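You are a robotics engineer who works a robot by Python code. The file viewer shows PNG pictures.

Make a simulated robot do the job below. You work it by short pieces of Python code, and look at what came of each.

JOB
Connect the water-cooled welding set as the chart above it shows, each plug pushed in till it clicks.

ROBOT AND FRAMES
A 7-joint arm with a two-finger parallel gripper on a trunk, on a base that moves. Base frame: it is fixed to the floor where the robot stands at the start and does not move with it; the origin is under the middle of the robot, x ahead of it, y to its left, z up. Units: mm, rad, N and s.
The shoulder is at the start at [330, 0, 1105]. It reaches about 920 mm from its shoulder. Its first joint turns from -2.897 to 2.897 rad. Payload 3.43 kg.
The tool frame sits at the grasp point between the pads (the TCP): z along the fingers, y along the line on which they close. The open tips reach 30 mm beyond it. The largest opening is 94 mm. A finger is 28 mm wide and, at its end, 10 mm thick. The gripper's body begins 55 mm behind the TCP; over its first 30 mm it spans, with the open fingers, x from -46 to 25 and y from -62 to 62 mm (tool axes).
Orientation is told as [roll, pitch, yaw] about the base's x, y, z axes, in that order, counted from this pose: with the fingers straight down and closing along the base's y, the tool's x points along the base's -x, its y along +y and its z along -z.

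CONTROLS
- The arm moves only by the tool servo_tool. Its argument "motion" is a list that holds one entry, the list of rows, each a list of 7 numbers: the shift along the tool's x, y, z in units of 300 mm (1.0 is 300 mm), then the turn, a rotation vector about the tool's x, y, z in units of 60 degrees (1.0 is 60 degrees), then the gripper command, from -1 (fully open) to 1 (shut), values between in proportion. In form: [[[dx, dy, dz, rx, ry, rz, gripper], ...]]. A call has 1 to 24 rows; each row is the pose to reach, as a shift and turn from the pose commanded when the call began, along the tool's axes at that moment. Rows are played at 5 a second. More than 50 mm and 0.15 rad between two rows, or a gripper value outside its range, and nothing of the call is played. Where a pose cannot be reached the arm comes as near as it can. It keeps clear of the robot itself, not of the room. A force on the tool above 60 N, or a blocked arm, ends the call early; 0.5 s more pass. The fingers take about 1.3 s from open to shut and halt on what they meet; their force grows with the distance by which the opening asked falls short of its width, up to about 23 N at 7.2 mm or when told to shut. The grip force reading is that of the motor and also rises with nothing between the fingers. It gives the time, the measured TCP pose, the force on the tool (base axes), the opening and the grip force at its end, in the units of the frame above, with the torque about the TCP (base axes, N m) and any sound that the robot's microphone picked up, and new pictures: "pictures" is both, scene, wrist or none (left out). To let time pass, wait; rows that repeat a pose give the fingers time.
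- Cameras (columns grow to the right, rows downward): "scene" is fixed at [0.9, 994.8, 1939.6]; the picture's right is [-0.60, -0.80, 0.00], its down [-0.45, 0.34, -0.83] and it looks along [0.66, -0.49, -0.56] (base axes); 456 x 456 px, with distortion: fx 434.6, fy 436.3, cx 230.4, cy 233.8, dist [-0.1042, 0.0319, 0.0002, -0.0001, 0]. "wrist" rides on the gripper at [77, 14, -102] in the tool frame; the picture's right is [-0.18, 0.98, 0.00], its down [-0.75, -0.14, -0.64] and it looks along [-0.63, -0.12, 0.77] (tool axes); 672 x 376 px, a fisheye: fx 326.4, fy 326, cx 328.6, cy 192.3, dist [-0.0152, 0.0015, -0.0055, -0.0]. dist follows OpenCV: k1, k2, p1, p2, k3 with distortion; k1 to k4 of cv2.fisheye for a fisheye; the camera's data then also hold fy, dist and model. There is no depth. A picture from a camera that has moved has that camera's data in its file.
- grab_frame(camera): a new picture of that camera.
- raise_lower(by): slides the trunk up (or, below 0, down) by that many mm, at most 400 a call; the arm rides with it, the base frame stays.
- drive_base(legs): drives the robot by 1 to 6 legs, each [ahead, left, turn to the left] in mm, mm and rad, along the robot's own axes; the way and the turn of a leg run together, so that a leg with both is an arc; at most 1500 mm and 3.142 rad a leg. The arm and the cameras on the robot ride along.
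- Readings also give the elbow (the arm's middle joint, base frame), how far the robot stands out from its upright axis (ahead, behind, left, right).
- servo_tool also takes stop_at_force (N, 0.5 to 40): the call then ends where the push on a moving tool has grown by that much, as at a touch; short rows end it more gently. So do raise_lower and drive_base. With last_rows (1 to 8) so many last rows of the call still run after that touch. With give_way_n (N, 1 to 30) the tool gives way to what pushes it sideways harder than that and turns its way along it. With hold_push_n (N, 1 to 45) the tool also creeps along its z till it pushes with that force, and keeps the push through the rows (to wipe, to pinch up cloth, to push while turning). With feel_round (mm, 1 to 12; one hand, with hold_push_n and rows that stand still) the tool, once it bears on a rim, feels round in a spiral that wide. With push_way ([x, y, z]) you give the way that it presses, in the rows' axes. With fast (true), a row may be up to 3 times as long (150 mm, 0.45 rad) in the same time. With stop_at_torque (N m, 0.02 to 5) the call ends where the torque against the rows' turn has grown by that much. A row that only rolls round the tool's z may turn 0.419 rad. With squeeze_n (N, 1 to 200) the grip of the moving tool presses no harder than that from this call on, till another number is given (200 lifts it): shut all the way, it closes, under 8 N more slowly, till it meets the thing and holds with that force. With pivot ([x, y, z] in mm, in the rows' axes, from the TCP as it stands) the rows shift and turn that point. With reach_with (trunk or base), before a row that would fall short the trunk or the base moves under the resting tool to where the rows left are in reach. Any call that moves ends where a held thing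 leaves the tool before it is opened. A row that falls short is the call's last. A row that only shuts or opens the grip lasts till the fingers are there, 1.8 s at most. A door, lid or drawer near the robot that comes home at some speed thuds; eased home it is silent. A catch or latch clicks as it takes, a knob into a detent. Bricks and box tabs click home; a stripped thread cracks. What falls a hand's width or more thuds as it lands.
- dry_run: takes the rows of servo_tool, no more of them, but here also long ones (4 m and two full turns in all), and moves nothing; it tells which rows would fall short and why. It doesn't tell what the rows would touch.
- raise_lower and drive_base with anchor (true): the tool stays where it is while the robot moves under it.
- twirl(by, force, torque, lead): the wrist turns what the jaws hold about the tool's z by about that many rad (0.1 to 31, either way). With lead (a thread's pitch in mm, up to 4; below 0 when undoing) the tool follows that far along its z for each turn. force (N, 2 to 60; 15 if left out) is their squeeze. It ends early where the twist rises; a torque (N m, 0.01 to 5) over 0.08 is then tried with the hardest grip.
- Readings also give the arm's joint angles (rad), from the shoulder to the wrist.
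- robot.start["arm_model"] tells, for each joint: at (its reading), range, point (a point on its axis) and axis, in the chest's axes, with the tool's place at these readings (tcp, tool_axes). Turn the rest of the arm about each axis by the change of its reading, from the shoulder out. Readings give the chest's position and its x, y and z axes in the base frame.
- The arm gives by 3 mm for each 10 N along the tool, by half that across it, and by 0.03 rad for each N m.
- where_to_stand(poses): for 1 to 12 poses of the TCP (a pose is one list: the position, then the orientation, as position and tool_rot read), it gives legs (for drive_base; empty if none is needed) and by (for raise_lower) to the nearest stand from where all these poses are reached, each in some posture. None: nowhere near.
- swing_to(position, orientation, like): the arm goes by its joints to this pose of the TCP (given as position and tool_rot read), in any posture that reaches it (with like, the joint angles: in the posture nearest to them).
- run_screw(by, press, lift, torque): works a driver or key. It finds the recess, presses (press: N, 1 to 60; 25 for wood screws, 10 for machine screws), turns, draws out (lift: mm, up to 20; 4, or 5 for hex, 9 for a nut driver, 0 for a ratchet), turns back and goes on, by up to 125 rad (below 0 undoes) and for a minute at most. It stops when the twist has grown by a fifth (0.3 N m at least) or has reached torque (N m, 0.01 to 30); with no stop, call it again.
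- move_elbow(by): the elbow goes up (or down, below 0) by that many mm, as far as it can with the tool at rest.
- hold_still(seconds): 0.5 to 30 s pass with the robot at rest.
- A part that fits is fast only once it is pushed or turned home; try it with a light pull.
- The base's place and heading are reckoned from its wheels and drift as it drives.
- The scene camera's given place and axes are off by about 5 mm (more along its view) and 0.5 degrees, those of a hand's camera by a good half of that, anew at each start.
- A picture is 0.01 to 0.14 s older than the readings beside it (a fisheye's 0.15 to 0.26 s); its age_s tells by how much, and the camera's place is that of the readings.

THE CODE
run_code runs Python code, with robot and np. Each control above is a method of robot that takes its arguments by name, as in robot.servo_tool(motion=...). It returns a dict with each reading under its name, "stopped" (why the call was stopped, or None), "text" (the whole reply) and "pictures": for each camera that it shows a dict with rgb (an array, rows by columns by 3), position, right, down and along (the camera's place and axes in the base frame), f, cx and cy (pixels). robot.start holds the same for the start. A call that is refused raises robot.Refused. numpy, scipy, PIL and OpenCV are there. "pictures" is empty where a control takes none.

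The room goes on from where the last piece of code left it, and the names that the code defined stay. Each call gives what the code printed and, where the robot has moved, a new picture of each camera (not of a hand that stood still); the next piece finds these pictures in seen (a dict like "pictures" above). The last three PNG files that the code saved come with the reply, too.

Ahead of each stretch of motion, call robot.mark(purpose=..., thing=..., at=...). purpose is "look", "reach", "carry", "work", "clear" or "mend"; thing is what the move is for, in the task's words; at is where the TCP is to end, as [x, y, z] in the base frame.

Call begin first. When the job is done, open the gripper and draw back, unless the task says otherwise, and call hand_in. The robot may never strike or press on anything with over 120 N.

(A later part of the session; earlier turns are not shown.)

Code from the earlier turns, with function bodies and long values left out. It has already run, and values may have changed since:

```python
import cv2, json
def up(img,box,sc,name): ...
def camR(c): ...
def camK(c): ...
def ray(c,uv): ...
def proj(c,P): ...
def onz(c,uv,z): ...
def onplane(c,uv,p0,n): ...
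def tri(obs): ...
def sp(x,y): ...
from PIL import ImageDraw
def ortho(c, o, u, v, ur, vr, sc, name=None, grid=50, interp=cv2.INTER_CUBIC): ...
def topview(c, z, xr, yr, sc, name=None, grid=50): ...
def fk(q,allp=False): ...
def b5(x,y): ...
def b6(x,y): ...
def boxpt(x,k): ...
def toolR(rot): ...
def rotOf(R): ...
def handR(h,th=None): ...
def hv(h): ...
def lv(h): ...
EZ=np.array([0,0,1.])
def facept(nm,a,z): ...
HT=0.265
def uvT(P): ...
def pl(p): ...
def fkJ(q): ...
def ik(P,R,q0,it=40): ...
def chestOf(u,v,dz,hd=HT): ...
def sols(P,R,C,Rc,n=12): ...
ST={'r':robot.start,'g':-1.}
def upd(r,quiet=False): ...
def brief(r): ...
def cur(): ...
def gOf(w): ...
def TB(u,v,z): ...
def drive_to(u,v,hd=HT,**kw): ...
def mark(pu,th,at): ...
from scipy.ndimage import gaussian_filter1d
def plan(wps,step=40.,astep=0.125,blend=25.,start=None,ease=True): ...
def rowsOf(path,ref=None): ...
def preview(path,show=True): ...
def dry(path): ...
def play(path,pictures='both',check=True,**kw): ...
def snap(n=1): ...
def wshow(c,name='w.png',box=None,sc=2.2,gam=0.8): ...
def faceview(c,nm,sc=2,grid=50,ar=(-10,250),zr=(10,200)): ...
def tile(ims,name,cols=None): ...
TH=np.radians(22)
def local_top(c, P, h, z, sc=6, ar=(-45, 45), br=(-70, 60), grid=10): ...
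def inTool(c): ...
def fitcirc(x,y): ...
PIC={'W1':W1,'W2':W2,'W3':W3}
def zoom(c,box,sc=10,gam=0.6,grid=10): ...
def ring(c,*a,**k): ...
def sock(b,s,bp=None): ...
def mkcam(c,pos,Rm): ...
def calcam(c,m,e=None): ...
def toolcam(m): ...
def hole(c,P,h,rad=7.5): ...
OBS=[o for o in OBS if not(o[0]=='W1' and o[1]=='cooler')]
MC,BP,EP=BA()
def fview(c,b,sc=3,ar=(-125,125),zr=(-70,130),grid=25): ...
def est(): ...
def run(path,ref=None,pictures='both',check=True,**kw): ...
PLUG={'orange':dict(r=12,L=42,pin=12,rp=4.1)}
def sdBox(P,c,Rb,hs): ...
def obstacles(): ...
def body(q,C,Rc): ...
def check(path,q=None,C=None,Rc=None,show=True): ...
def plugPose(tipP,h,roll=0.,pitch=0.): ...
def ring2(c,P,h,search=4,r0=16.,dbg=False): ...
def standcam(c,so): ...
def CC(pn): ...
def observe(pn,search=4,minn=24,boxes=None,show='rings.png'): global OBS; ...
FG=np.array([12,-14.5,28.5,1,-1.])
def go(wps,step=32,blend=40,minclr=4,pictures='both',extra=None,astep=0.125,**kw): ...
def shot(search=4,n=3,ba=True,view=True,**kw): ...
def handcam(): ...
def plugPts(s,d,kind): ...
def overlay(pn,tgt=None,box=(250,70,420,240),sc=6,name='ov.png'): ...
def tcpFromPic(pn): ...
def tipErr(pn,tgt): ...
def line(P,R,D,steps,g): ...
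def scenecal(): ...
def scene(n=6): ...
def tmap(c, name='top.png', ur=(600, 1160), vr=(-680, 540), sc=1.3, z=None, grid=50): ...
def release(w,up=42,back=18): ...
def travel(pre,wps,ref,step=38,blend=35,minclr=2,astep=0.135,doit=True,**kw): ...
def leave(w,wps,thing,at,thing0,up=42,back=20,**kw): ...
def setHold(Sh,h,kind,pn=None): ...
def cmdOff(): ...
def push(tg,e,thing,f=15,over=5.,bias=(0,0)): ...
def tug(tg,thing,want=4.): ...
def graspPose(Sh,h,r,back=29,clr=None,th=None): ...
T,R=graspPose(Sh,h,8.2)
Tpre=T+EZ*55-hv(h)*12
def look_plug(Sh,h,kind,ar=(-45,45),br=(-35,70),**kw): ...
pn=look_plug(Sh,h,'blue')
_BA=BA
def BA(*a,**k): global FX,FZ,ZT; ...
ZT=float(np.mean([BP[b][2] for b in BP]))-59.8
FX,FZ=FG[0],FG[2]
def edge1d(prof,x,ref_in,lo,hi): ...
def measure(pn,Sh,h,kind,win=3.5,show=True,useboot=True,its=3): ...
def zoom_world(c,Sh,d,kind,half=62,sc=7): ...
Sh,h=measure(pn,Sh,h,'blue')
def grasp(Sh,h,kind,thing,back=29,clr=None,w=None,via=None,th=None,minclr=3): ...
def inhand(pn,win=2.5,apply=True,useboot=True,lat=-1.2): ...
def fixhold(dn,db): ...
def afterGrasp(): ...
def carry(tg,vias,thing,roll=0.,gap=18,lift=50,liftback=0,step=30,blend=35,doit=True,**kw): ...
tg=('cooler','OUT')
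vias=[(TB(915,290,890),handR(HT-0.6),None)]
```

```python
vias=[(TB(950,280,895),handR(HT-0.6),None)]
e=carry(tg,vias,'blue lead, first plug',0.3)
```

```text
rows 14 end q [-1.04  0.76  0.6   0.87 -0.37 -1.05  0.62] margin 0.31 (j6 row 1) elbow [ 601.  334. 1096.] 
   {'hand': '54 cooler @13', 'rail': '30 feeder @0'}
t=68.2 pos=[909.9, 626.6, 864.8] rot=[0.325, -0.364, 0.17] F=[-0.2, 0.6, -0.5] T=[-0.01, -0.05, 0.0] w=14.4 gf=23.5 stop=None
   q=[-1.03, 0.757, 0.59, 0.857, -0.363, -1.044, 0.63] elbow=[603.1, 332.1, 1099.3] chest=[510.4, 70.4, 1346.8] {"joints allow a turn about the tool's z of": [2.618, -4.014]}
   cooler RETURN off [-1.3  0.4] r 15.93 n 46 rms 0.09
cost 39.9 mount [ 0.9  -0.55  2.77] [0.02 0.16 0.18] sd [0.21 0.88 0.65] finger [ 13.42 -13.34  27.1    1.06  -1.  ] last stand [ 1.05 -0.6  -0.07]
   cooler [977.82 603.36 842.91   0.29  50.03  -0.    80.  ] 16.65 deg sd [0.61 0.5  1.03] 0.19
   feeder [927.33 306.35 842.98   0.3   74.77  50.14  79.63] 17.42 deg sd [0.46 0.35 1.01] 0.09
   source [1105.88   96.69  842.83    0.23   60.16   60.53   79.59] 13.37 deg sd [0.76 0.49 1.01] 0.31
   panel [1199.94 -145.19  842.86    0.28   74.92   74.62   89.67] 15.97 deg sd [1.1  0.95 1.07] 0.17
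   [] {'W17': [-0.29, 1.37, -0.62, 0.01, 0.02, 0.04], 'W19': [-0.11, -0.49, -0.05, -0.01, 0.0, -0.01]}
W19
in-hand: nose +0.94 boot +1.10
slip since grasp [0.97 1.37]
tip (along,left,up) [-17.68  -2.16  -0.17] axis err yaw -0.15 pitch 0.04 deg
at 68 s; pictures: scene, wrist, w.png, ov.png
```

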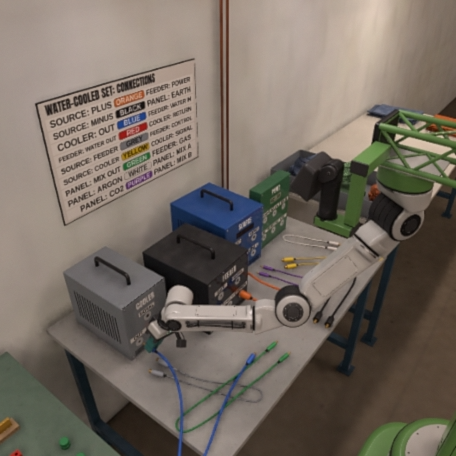

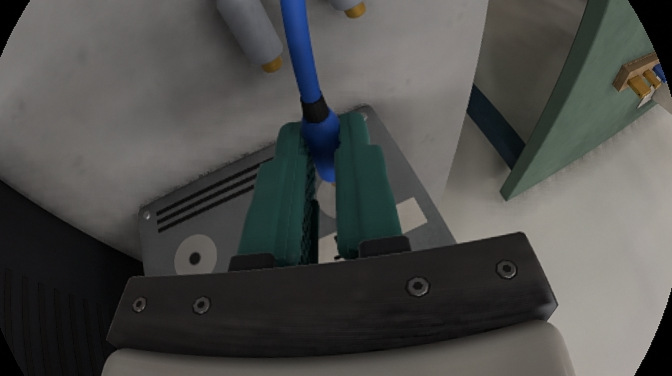

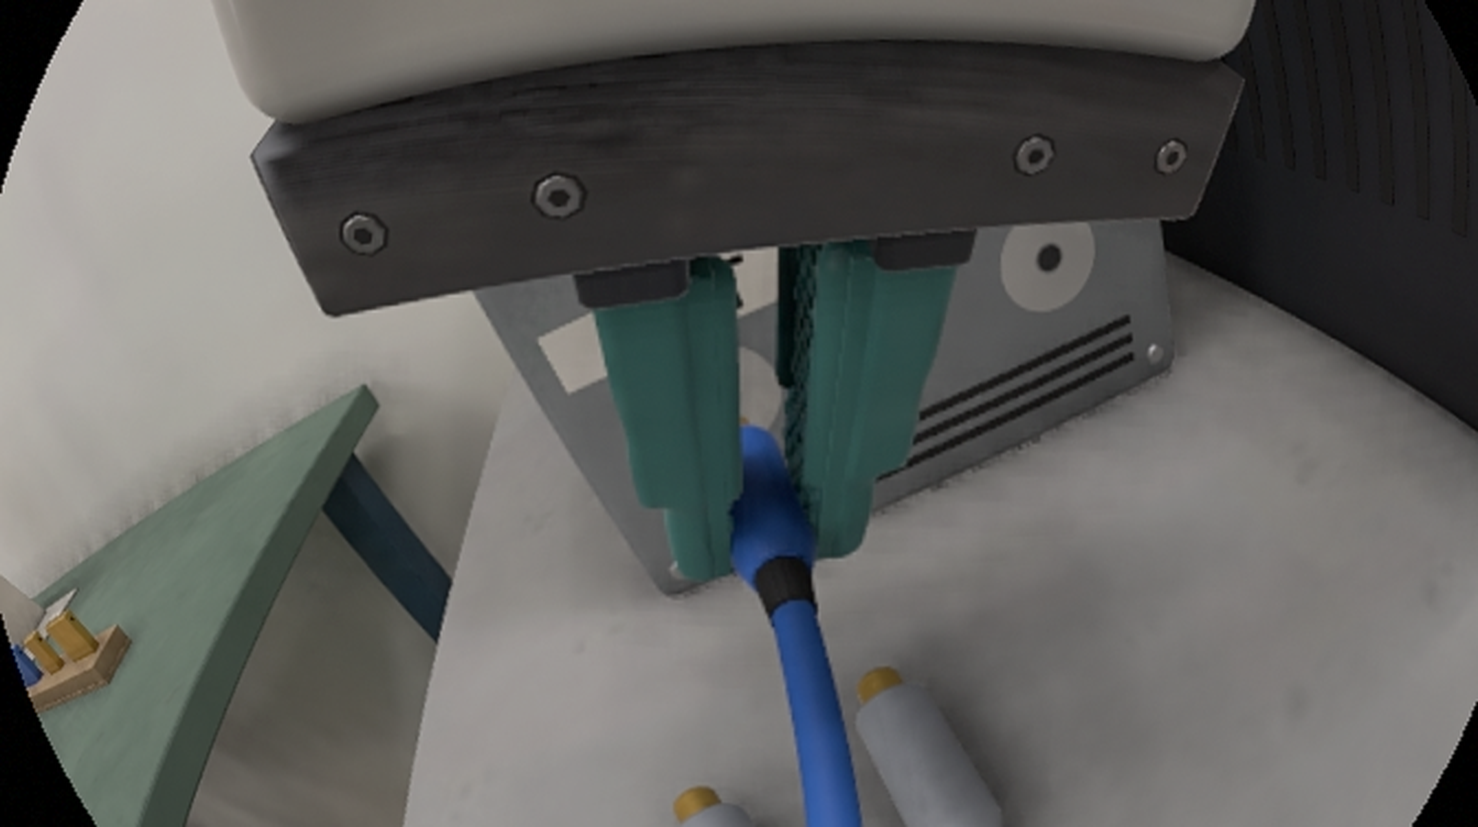

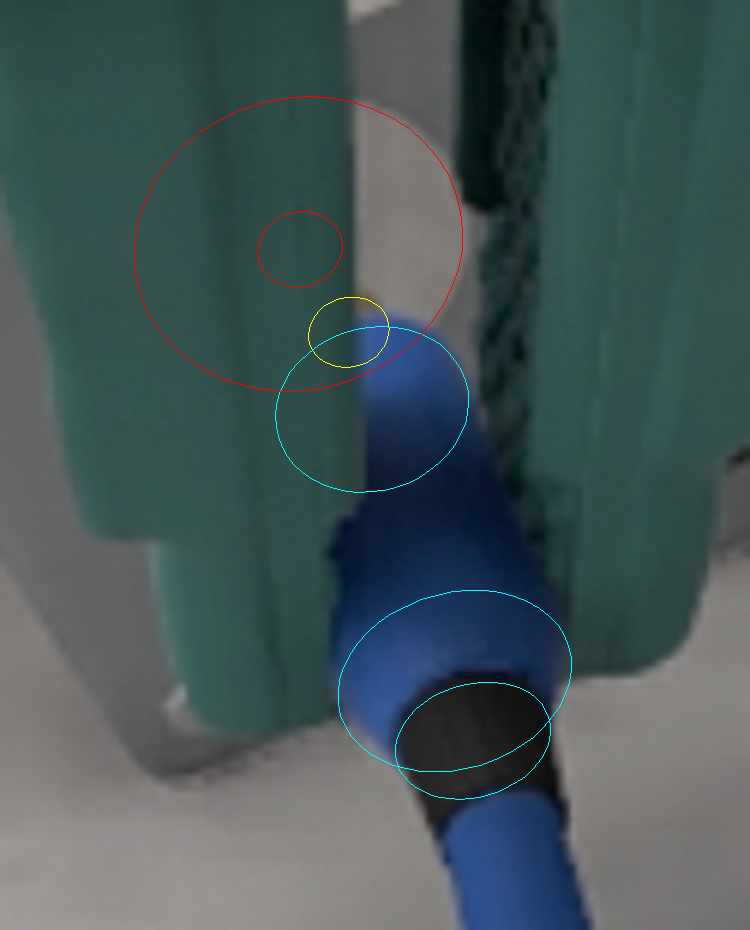

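```python
def refit(pn=None):
    a=inhand(pn or ST['pn'])-ST['ih0'];fixhold(*a);return tipErr(pn or ST['pn'],tg)
def seat(tg,e,thing,bias=(0,0),f=15,over=5.):
    r,dp=push(tg,e,'%s into %s: %s'%(thing,tg[0].upper(),tg[1]),f,over,bias)
    if r.get('heard') and 'snap' in str(r['heard']) : return tug(tg,thing)
    print('NO SNAP');pn=shot(3,minn=18,show=None);inhand(pn);overlay(pn,tg,(270,80,395,235),6);tipErr(pn,tg)
e=refit()
seat(tg,e,'blue plug')
```

```text
in-hand: nose +0.94 boot +1.10
tip (along,left,up) [-17.68  -2.42   0.65] axis err yaw 0.02 pitch -0.48 deg
t=71.0 pos=[938.7, 637.8, 863.6] rot=[0.317, -0.351, 0.175] F=[-11.5, -3.7, 0.4] T=[-0.12, 0.31, 0.08] w=14.5 gf=22.8 stop=None
   q=[-0.902, 0.881, 0.529, 0.59, -0.377, -0.944, 0.646] elbow=[643.3, 345.8, 1133.8] chest=[510.0, 70.3, 1346.9] {"joints allow a turn about the tool's z of": [2.443, -4.014], 'heard': 'snap'}
depth 13.2 of 12.2; force along -12.1 left -0.2 up 0.4; heard snap
t=71.7 pos=[938.7, 637.6, 863.4] rot=[0.324, -0.361, 0.172] F=[2.2, 3.6, -4.6] T=[0.0, 0.12, 0.05] w=14.4 gf=22.7 stop=None
   q=[-0.915, 0.866, 0.534, 0.621, -0.377, -0.944, 0.644] elbow=[640.3, 341.3, 1129.6] chest=[510.9, 70.7, 1346.6] {"joints allow a turn about the tool's z of": [2.443, -4.014]}
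pull: force along socket 3.1 N, moved -0.1 of 5.6 None
at 72 s; pictures: scene, wrist
```

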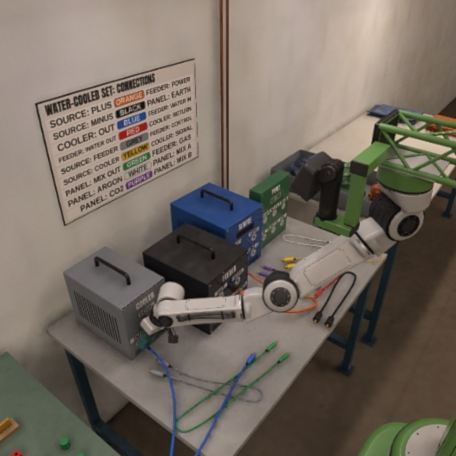

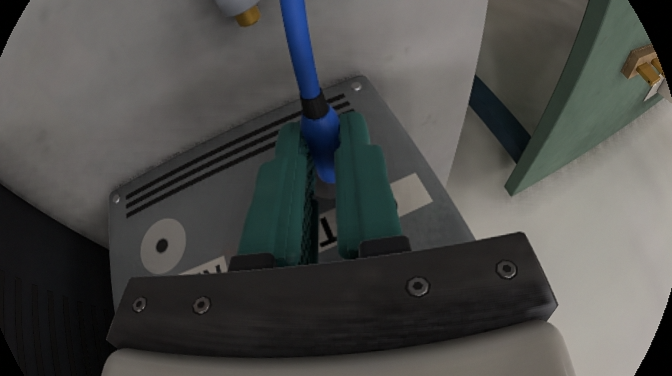

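```python
SC=scene();tmap(SC,'top.png',(620,1120),(-300,560),1.8)
tmap(CC('W17'),'top2.png',(700,880),(40,320),5,grid=20)
```

```text
at 72 s; pictures: top.png, top2.png
```

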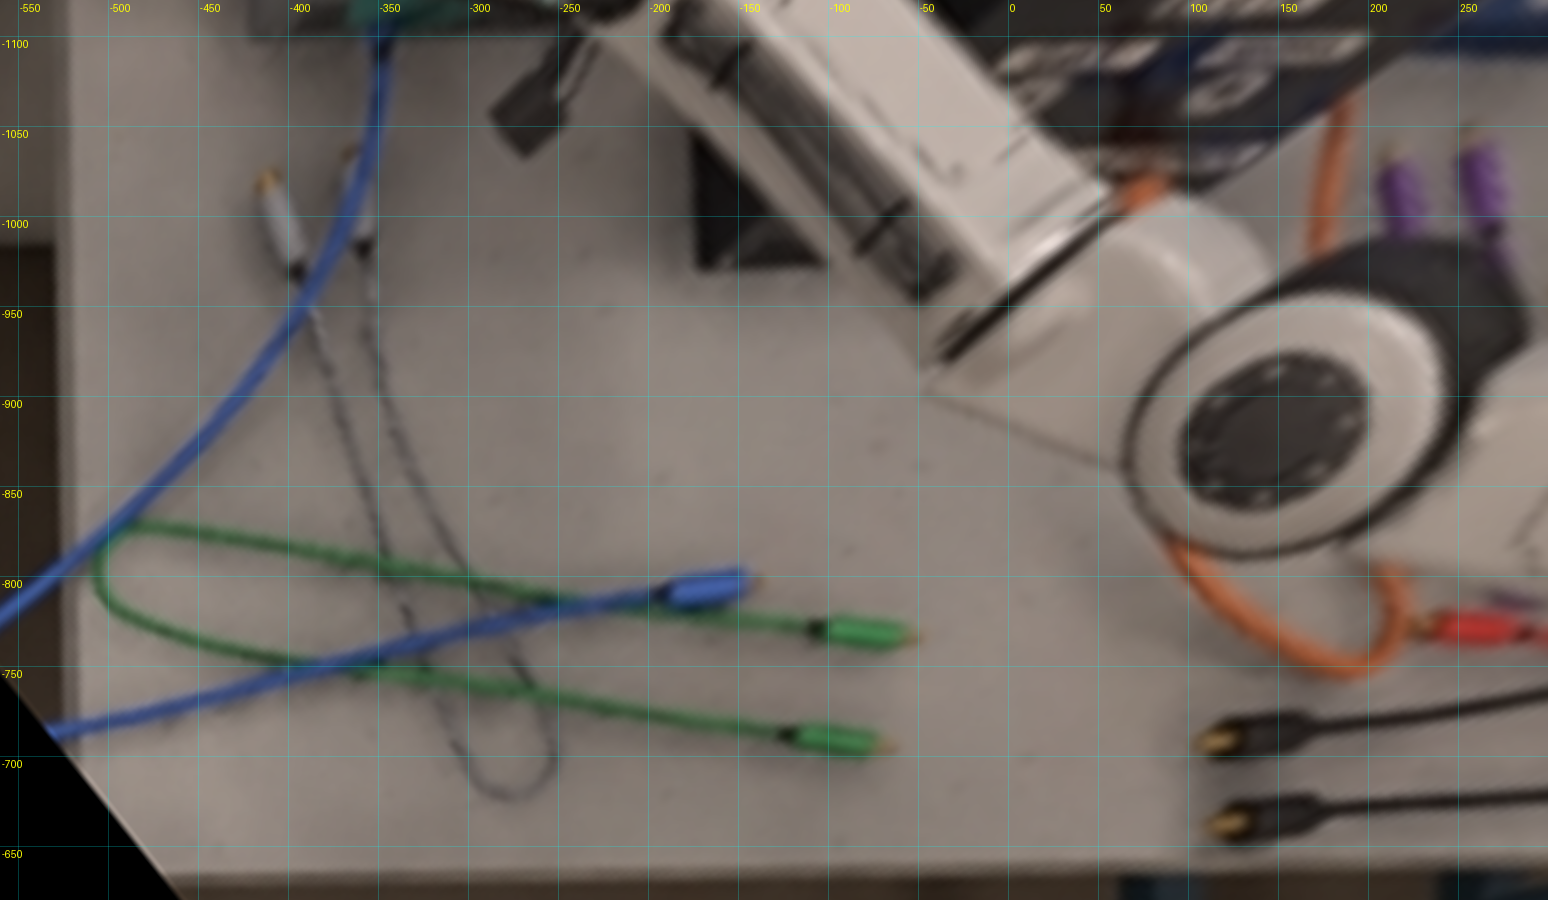

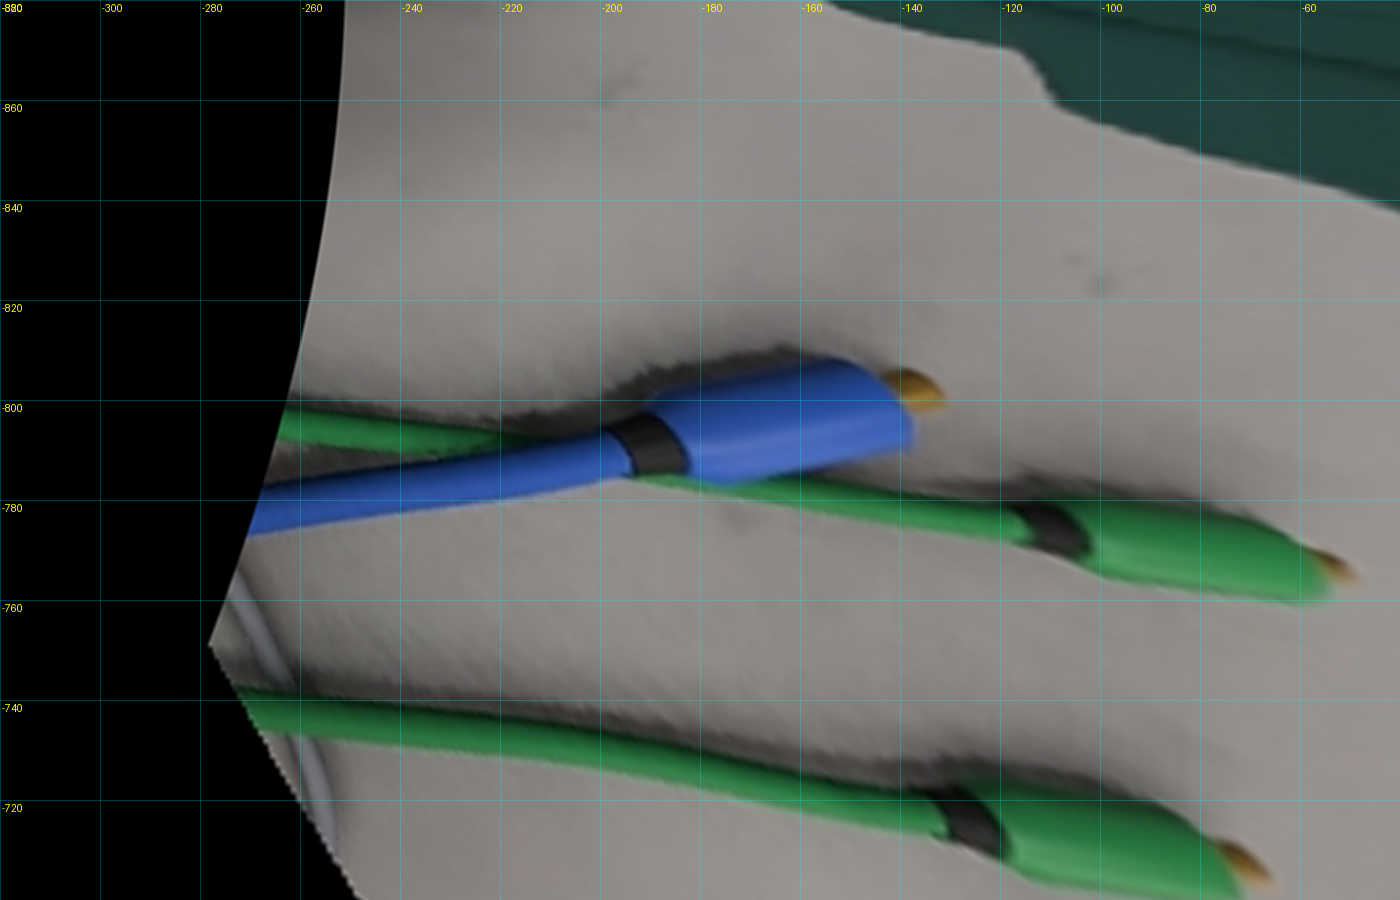

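```python
h=HT+np.radians(-79);Sh=TB(799,146,ZT+8.1);T,R=graspPose(Sh,h,8.1);Tpre=T+EZ*52+hv(h)*2
r=leave(30,[(TB(940,300,925),handR(HT-0.45),24),(Tpre,R,21)],'blue lead, second plug',T,'blue plug in COOLER: OUT')
pn=look_plug(Sh,h,'blue',(-35,45),(-25,70),ba=False)
Sh,h=measure(pn,Sh,h,'blue',show=False)
```

```text
rows 15 end q [-1.84  0.29  1.05  1.66 -0.61 -1.99  2.03] margin 0.02 (j6 row 14) elbow [475. 193. 997.] 
   {'wrist': '59 cooler @0', 'hand': '25 cooler @0', 'rail': '10 cooler @0'}
t=73.6 pos=[911.1, 614.0, 906.9] rot=[0.294, -0.363, 0.138] F=[0.5, 1.2, 0.2] T=[-0.03, -0.01, -0.02] w=29.4 gf=0.1 stop=None
   q=[-1.068, 0.745, 0.599, 1.019, -0.393, -1.201, 0.646] elbow=[592.8, 330.5, 1093.5] chest=[510.6, 70.4, 1346.7] {"joints allow a turn about the tool's z of": [2.618, -4.014]}
t=76.4 pos=[718.5, 372.7, 866.3] rot=[0.001, -0.391, -1.117] F=[-0.4, -0.8, 1.0] T=[0.01, 0.0, 0.0] w=21.1 gf=0.1 stop=None
   q=[-1.845, 0.297, 1.065, 1.651, -0.625, -1.979, 2.019] elbow=[471.9, 194.8, 991.9] chest=[510.3, 70.3, 1346.8] {"joints allow a turn about the tool's z of": [1.222, -5.061]}
W20
cam right -14.2 back 133.2 up 137.6
width 15.67 nose -1.3 boot 1.3 pin -0.6; at u,v [796.71 145.72] heading -81.6
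at 76 s; pictures: scene, wrist, w.png, pl.png
```

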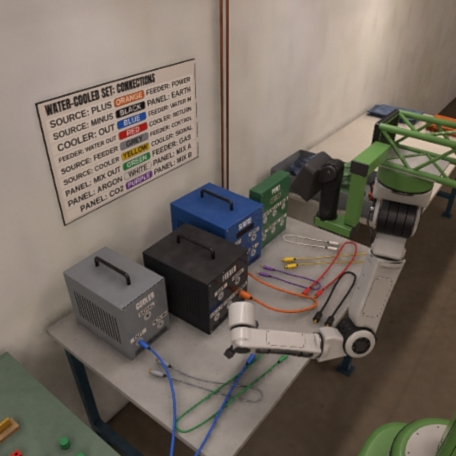

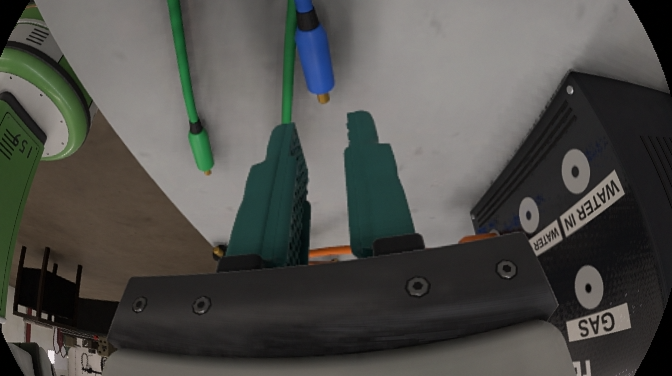

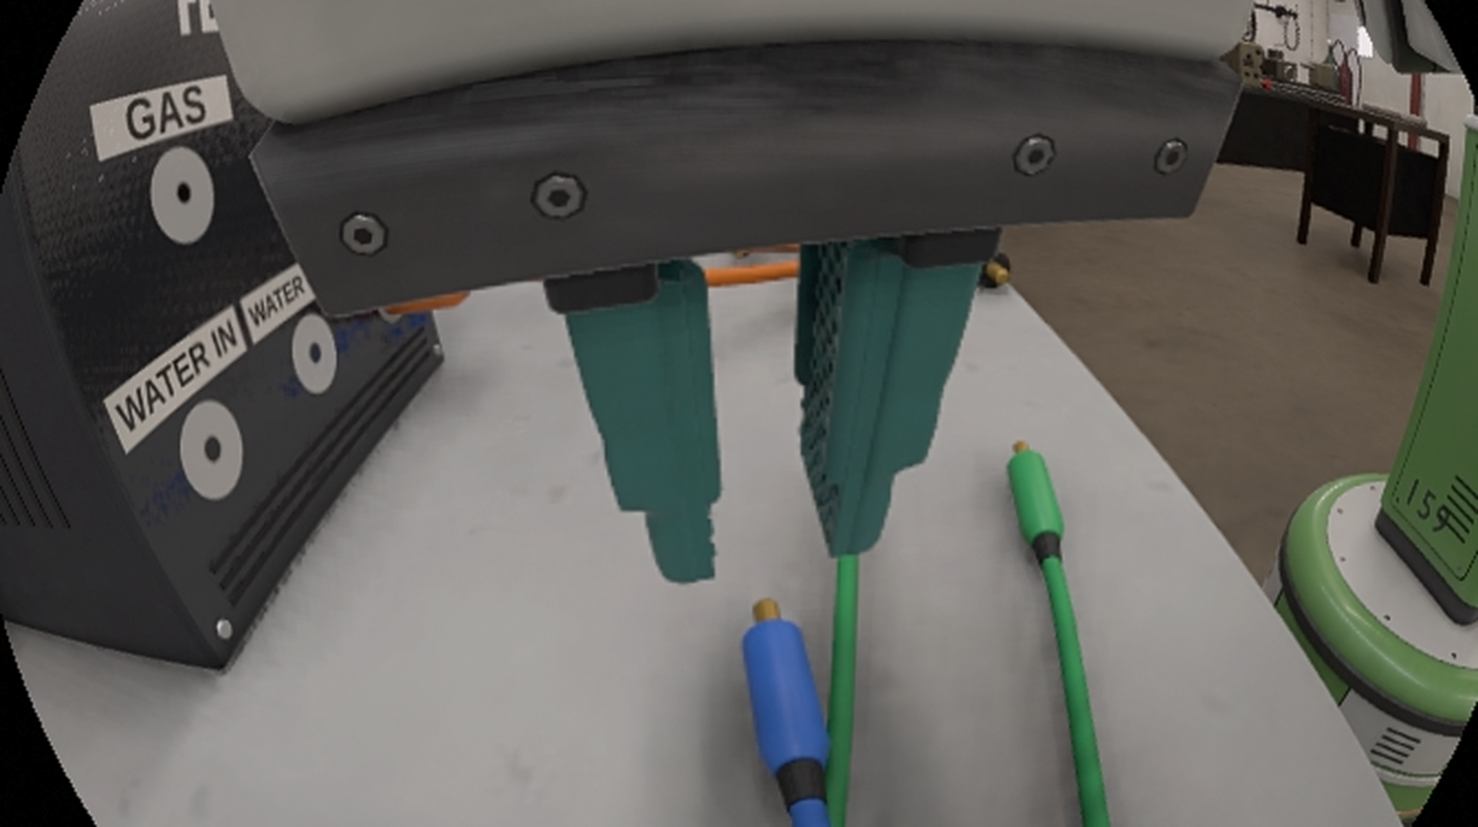

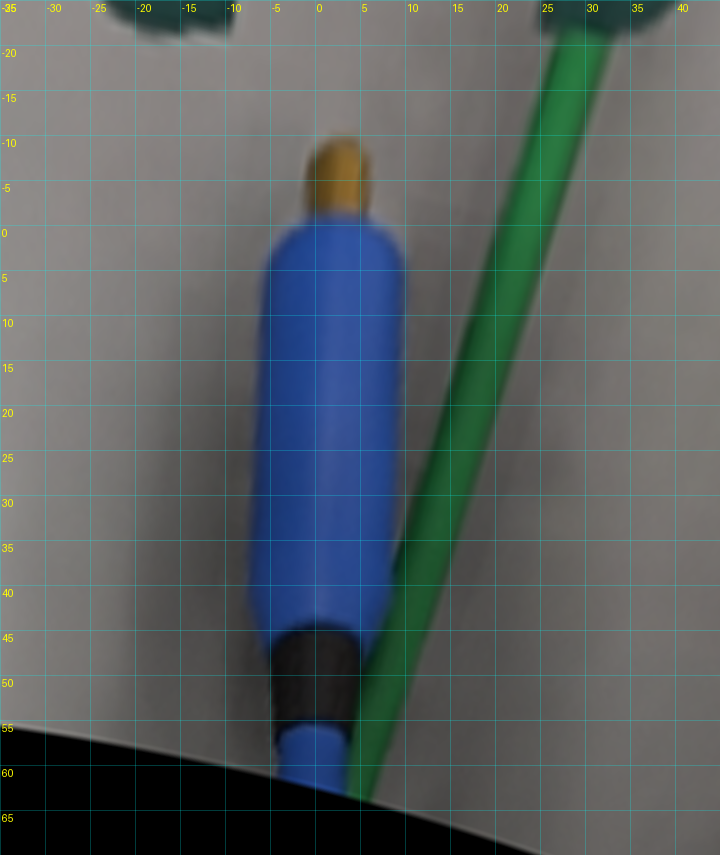

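```python
observe(pn,3,show=None);BA(verbose=False)
Sh,h=measure(pn,Sh-hv(h)*5.5,h,'blue',show=True)
off=cmdOff();T,R=graspPose(Sh,h,8.1,29,1.0);T=T-off;print(off)
a=T+hv(h)*27+lv(h)*2.3;Tg=T+lv(h)*11.5
mark('reach','blue lead, second plug',Tg)
ref=ST['cmd'];g=ST['g']
path=plan([(a+EZ*16,R,None),(a,R,None)],step=16,blend=6,start=ref)+[(a+lv(h)*5-hv(h)*4,R,g),(a+lv(h)*8.5-hv(h)*13,R,g),(Tg+hv(h)*5+lv(h)*0.8,R,g),(Tg+lv(h)*0.8,R,g),(Tg-lv(h)*0.5,R,g),(Tg-lv(h)*0.5,R,1.)]
check(path);r=run(path,ref)
pn=shot(3,show=None);setHold(Sh+lv(h)*11,h,'blue');overlay(pn,None,(275,75,385,205),7);inhand(pn,4)
```

```text
feeder WATER IN off [-1.4 -0.2] r 15.84 n 72 rms 0.06
   feeder WATER OUT off [-1.6 -0.3] r 15.81 n 61 rms 0.12
   feeder GAS off [-1.6 -0.3] r 15.81 n 72 rms 0.06
width 15.73 nose 0.3 boot -0.3 pin 0.7; at u,v [796.08 150.07] heading -80.8
[-0.07 -2.18 -1.13]
rows 11 end q [-1.78  0.33  1.06  1.47 -0.62 -1.83  2.1 ] margin 0.04 (j6 row 0) elbow [ 475.  206. 1002.] 
   {}
t=79.0 pos=[727.0, 385.0, 817.9] rot=[-0.007, -0.385, -1.142] F=[-1.9, -4.3, 9.9] T=[-0.19, 0.22, 0.06] w=14.9 gf=22.6 stop=None
   q=[-1.803, 0.356, 1.117, 1.466, -0.656, -1.824, 2.059] elbow=[469.1, 212.0, 1007.2] chest=[510.0, 70.1, 1347.1] {"joints allow a turn about the tool's z of": [1.222, -5.236]}
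   feeder WATER IN off [-5.2  0.9] r 15.67 n 72 rms 0.05
   feeder GAS off [-5.3  0. ] r 15.88 n 40 rms 0.14
cost 50.1 mount [ 1.03 -0.63  3.71] [0.02 0.14 0.19] sd [0.2  0.88 0.59] finger [ 12.95 -13.71  27.68   1.01  -1.03] last stand [ 0.97 -0.01 -0.08]
   cooler [978.57 604.   842.41   0.29  50.01  -0.    80.  ] 16.61 deg sd [0.54 0.47 1.02] 0.19
   feeder [928.14 306.95 842.35   0.3   74.84  50.21  79.72] 17.40 deg sd [0.36 0.29 0.99] 0.08
   source [1106.66   97.04  842.26    0.23   60.17   60.51   79.62] 13.33 deg sd [0.72 0.48 1.  ] 0.31
   panel [1200.57 -144.91  842.31    0.28   74.94   74.64   89.69] 15.95 deg sd [1.09 0.95 1.05] 0.17
   [] {'W20': [0.2, 0.31, 0.26, 0.0, -0.02, 0.02], 'W21': [-0.57, -2.44, -0.35, -0.0, 0.02, -0.05]}
W21
in-hand [-16.85  -0.04  35.94] [-0.93  0.    0.38]
in-hand: nose -1.29 boot -0.48
at 79 s; pictures: scene, wrist, pl.png, w.png, ov.png
```

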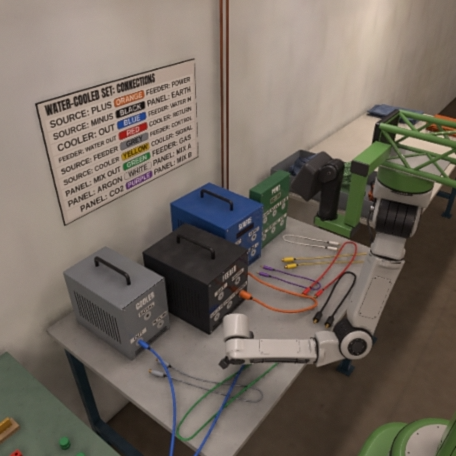

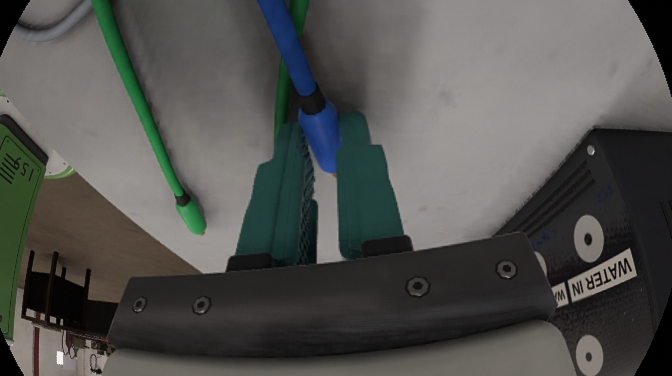

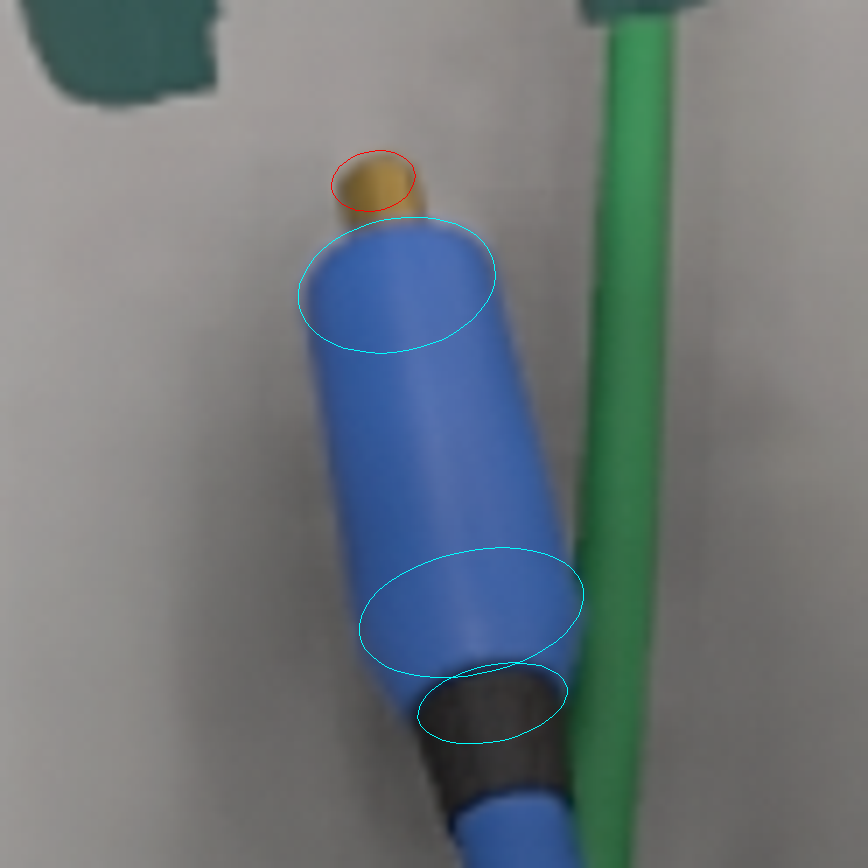

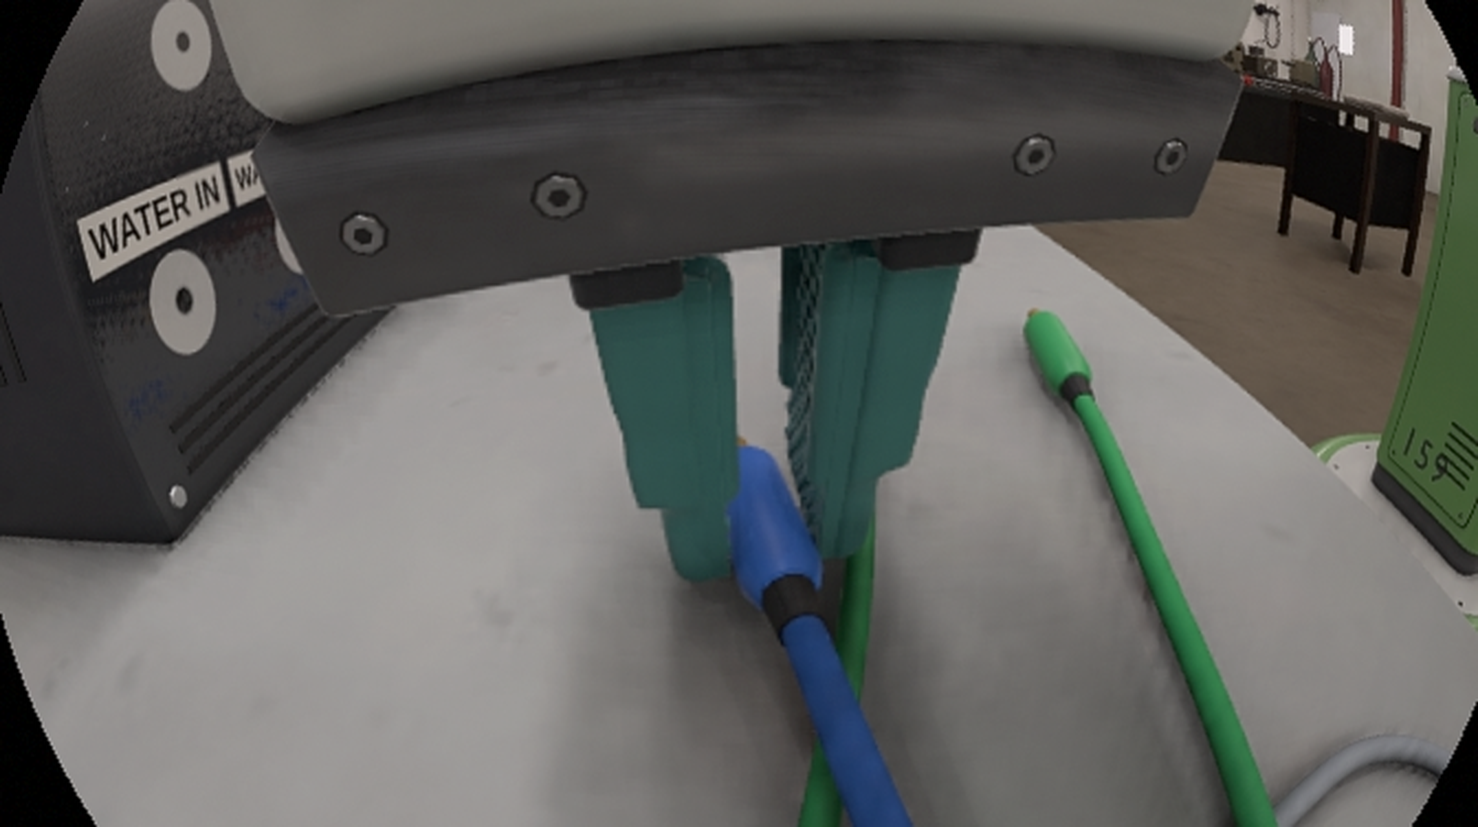

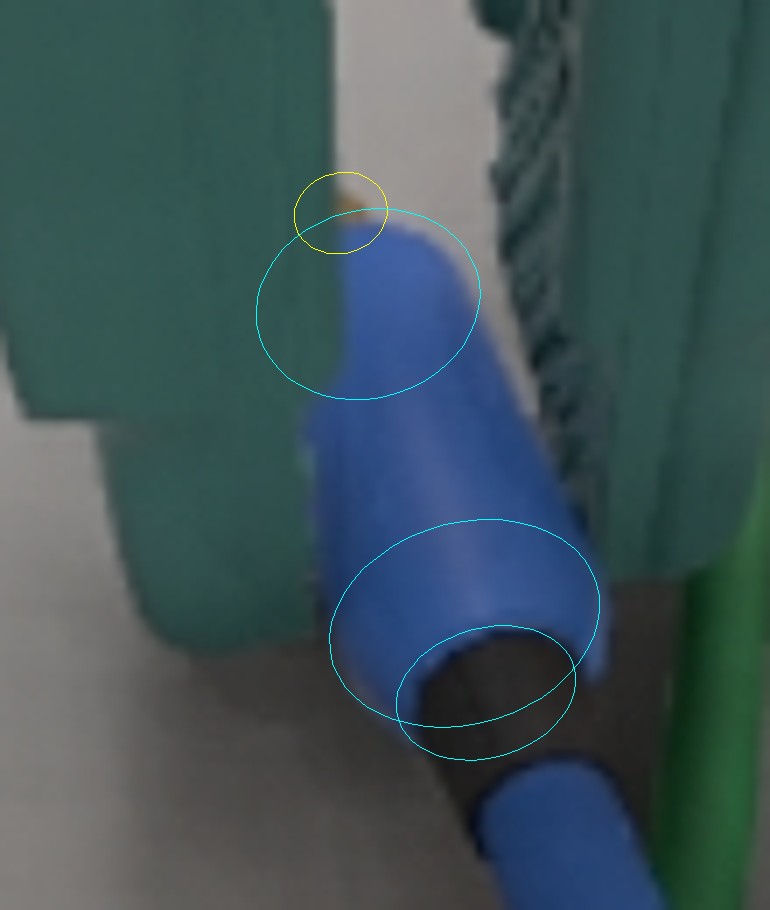

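```python
OBS=[o for o in OBS if o[0]!='W21'];BA(verbose=False)
P,R=ST['cmd'];Pn=P+lv(h)*17
mark('mend','blue lead, second plug',Pn)
g=gOf(21)
path=[(P+EZ*9,R,1.),(P+EZ*9+lv(h)*12,R,1.),(Pn+EZ*3,R,1.),(Pn+EZ*3,R,g),(Pn+hv(h)*0.5,R,g),(Pn+hv(h)*0.5,R,1.)]
r=run(path,ST['cmd'],check=False)
pn=shot(3,show=None,ba=False);setHold(Sh+lv(h)*28,h,'blue');overlay(pn,None,(275,75,385,205),7);inhand(pn,4)
```

```text
t=80.9 pos=[742.7, 392.7, 817.3] rot=[0.003, -0.39, -1.148] F=[-0.2, -0.1, 3.3] T=[-0.04, -0.04, -0.01] w=14.5 gf=23.1 stop=None
   q=[-1.712, 0.393, 1.077, 1.407, -0.691, -1.782, 2.037] elbow=[477.5, 227.4, 1008.9] chest=[510.2, 70.3, 1347.1] {"joints allow a turn about the tool's z of": [1.222, -5.236]}
W22
in-hand [-19.15  -0.48  35.41] [-0.93  0.    0.38]
in-hand: nose -2.06 boot -2.10
at 81 s; pictures: scene, wrist, w.png, ov.png
```

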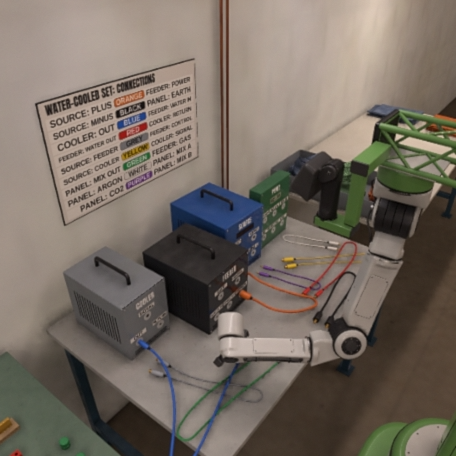

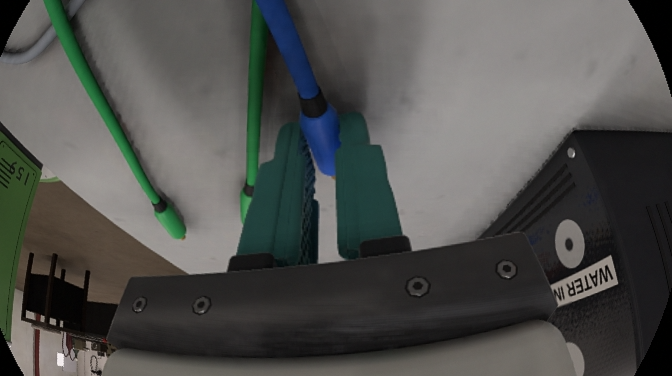

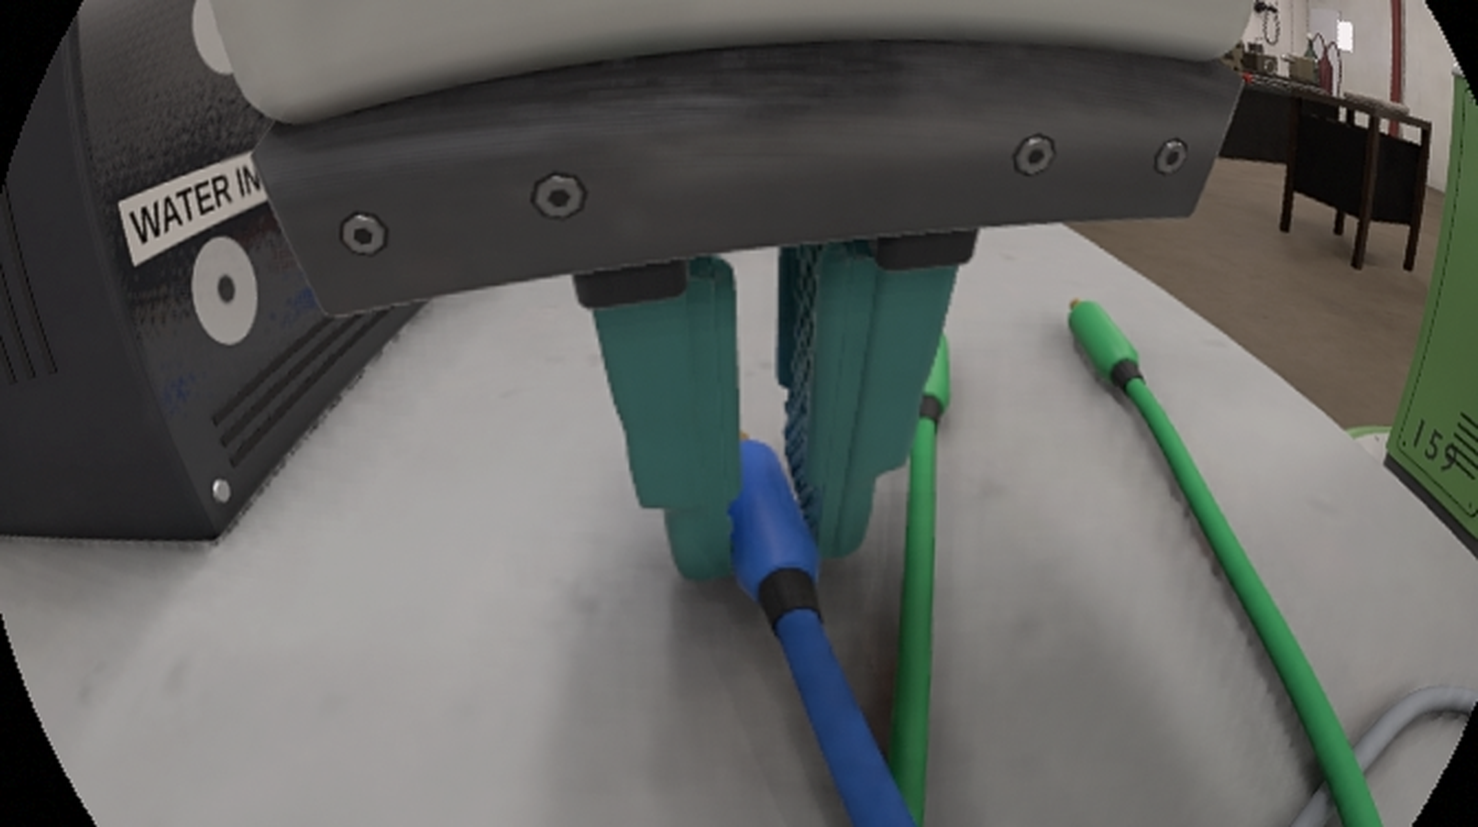

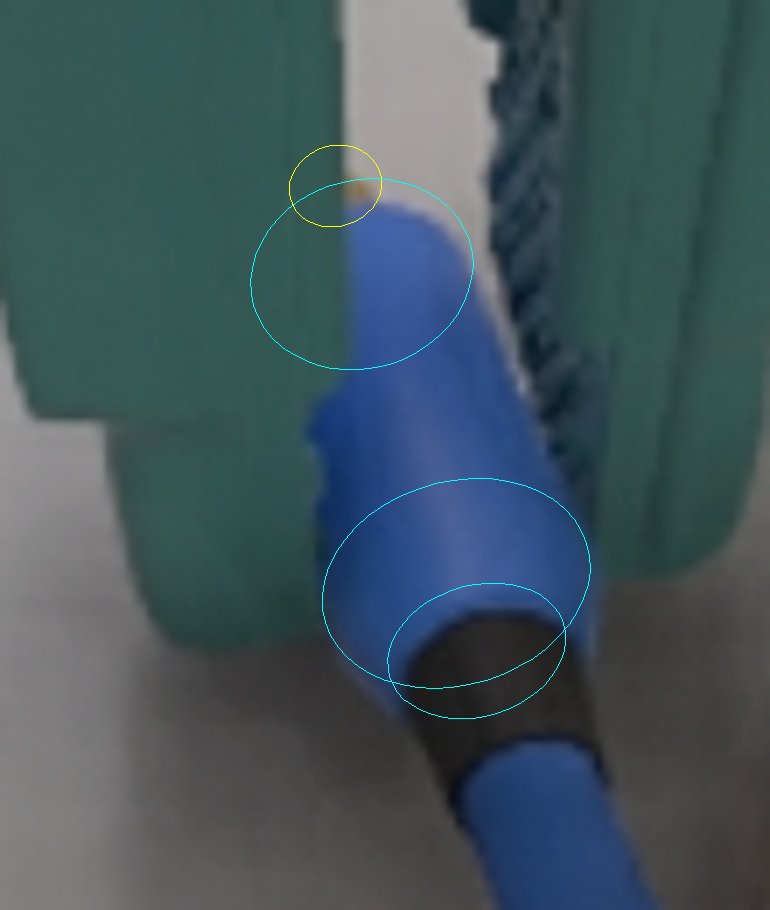

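```python
def inlat(pn,win=2.5):
    H=ST['hold'];K=PLUG[H['kind']];t=handcam();img=np.sqrt(PIC[pn]['rgb'].astype(np.float32))*16;d=H['d'];y=np.array([0,1.,0]);y=y-d*(y@d)
    def side(ss,rad,sg):
        x=np.arange(-win-2,win+2,0.08);P=[]
        for a,r_ in zip(ss,rad):
            c_=H['s']+d*a;v=c_-t['position'];v=v-d*(v@d);D=np.linalg.norm(v);v/=D;nn=np.cross(d,v);nn*=np.sign(nn@y)*sg
            e_=nn*np.sqrt(1-(r_/D)**2)-v*r_/D;P.append(c_+e_*r_+y*x[:,None])
        uv=proj(t,np.array(P).reshape(-1,3)).reshape(len(ss),-1,2).astype(np.float32);return edge1d(cv2.remap(img,uv[...,0],uv[...,1],cv2.INTER_CUBIC).mean(0),x,None,-win,win)
    a=side([-2,-3.5,-5],[K['r']-0.25]*3,-1);ss=[-K['L']-4,-K['L']-6];rr=[K['rb']-0.5,K['rb']-0.7];b1,b2=side(ss,rr,-1),side(ss,rr,1)
    print('lateral: nose %+.2f boot %+.2f (%.2f, %.2f)'%(a,(b1+b2)/2,b1,b2));return np.array([a,(b1+b2)/2])
Hs=dict(ST['hold']);fixhold(-2.3,-1.7);ST['hold']['s']=ST['hold']['s']+ST['hold']['d']*(-0.3);ST['ih0']=np.zeros(2)
inhand(pn);inlat(pn)
tg=('feeder','WATER IN')
vias=[(TB(815,150,885),handR(HT-0.6),None)]
e=carry(tg,vias,'blue lead, second plug',0.0,step=28)
inlat(ST['pn'])
```

```text
in-hand: nose +0.34 boot -0.20
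lateral: nose -1.95 boot -0.69 (-0.92, -0.46)
rows 15 end q [-2.32 -0.12  1.52  1.88 -0.16 -1.58  0.76] margin 0.11 (j6 row 6) elbow [568.  79. 979.] 
   {'hand': '59 feeder @14', 'rail': '43 feeder @14'}
t=84.3 pos=[846.9, 359.4, 870.4] rot=[-0.007, -0.404, 0.301] F=[0.0, 0.5, 0.1] T=[-0.01, -0.03, -0.05] w=14.3 gf=23.0 stop=None
   q=[-1.838, 0.159, 1.271, 1.843, -0.353, -1.531, 0.469] elbow=[506.5, 146.5, 980.7] chest=[510.4, 70.2, 1346.4] {"joints allow a turn about the tool's z of": [3.84, -3.491]}
   cooler RETURN off [ 0.2 -1. ] r 15.89 n 43 rms 0.13
   cooler SIGNAL off [ 0.2 -1.2] r 15.88 n 43 rms 0.10
   feeder WATER IN off [ 0.2 -0.8] r 15.93 n 21 rms 0.07
   feeder WATER OUT off [ 0.3 -0.8] r 15.93 n 65 rms 0.11
   source MINUS off [ 1.2 -1. ] r 15.80 n 65 rms 0.10
   source FEEDER off [ 0.8 -0.7] r 15.86 n 68 rms 0.10
cost 42.8 mount [ 0.92 -0.59  3.13] [-0.    0.17  0.19] sd [0.2  0.87 0.59] finger [ 13.2  -13.53  27.32   1.04  -1.01] last stand [ 0.91 -0.36 -0.08]
   cooler [978.14 603.69 842.67   0.29  50.05   0.    79.63] 16.62 deg sd [0.53 0.46 1.01] 0.19
   feeder [927.65 306.59 842.68   0.3   74.8   50.2   79.68] 17.41 deg sd [0.37 0.29 0.98] 0.08
   source [1106.19   96.8   842.57    0.23   60.16   60.41   79.68] 13.31 deg sd [0.71 0.48 0.99] 0.31
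   panel [1200.13 -145.08  842.64    0.28   74.93   74.6    89.68] 15.97 deg sd [1.08 0.94 1.05] 0.17
   [] {'W20': [0.01, -0.48, 0.19, -0.0, -0.02, -0.01], 'W23': [0.16, 0.1, 0.48, 0.01, -0.04, 0.03]}
W23
in-hand: nose +0.45 boot -0.28
slip since grasp [ 0.45 -0.28]
tip (along,left,up) [-17.12  -1.16   0.54] axis err yaw -0.50 pitch -0.01 deg
lateral: nose -0.71 boot -0.40 (-0.59, -0.20)
at 85 s; pictures: scene, wrist, w.png, ov.png
```

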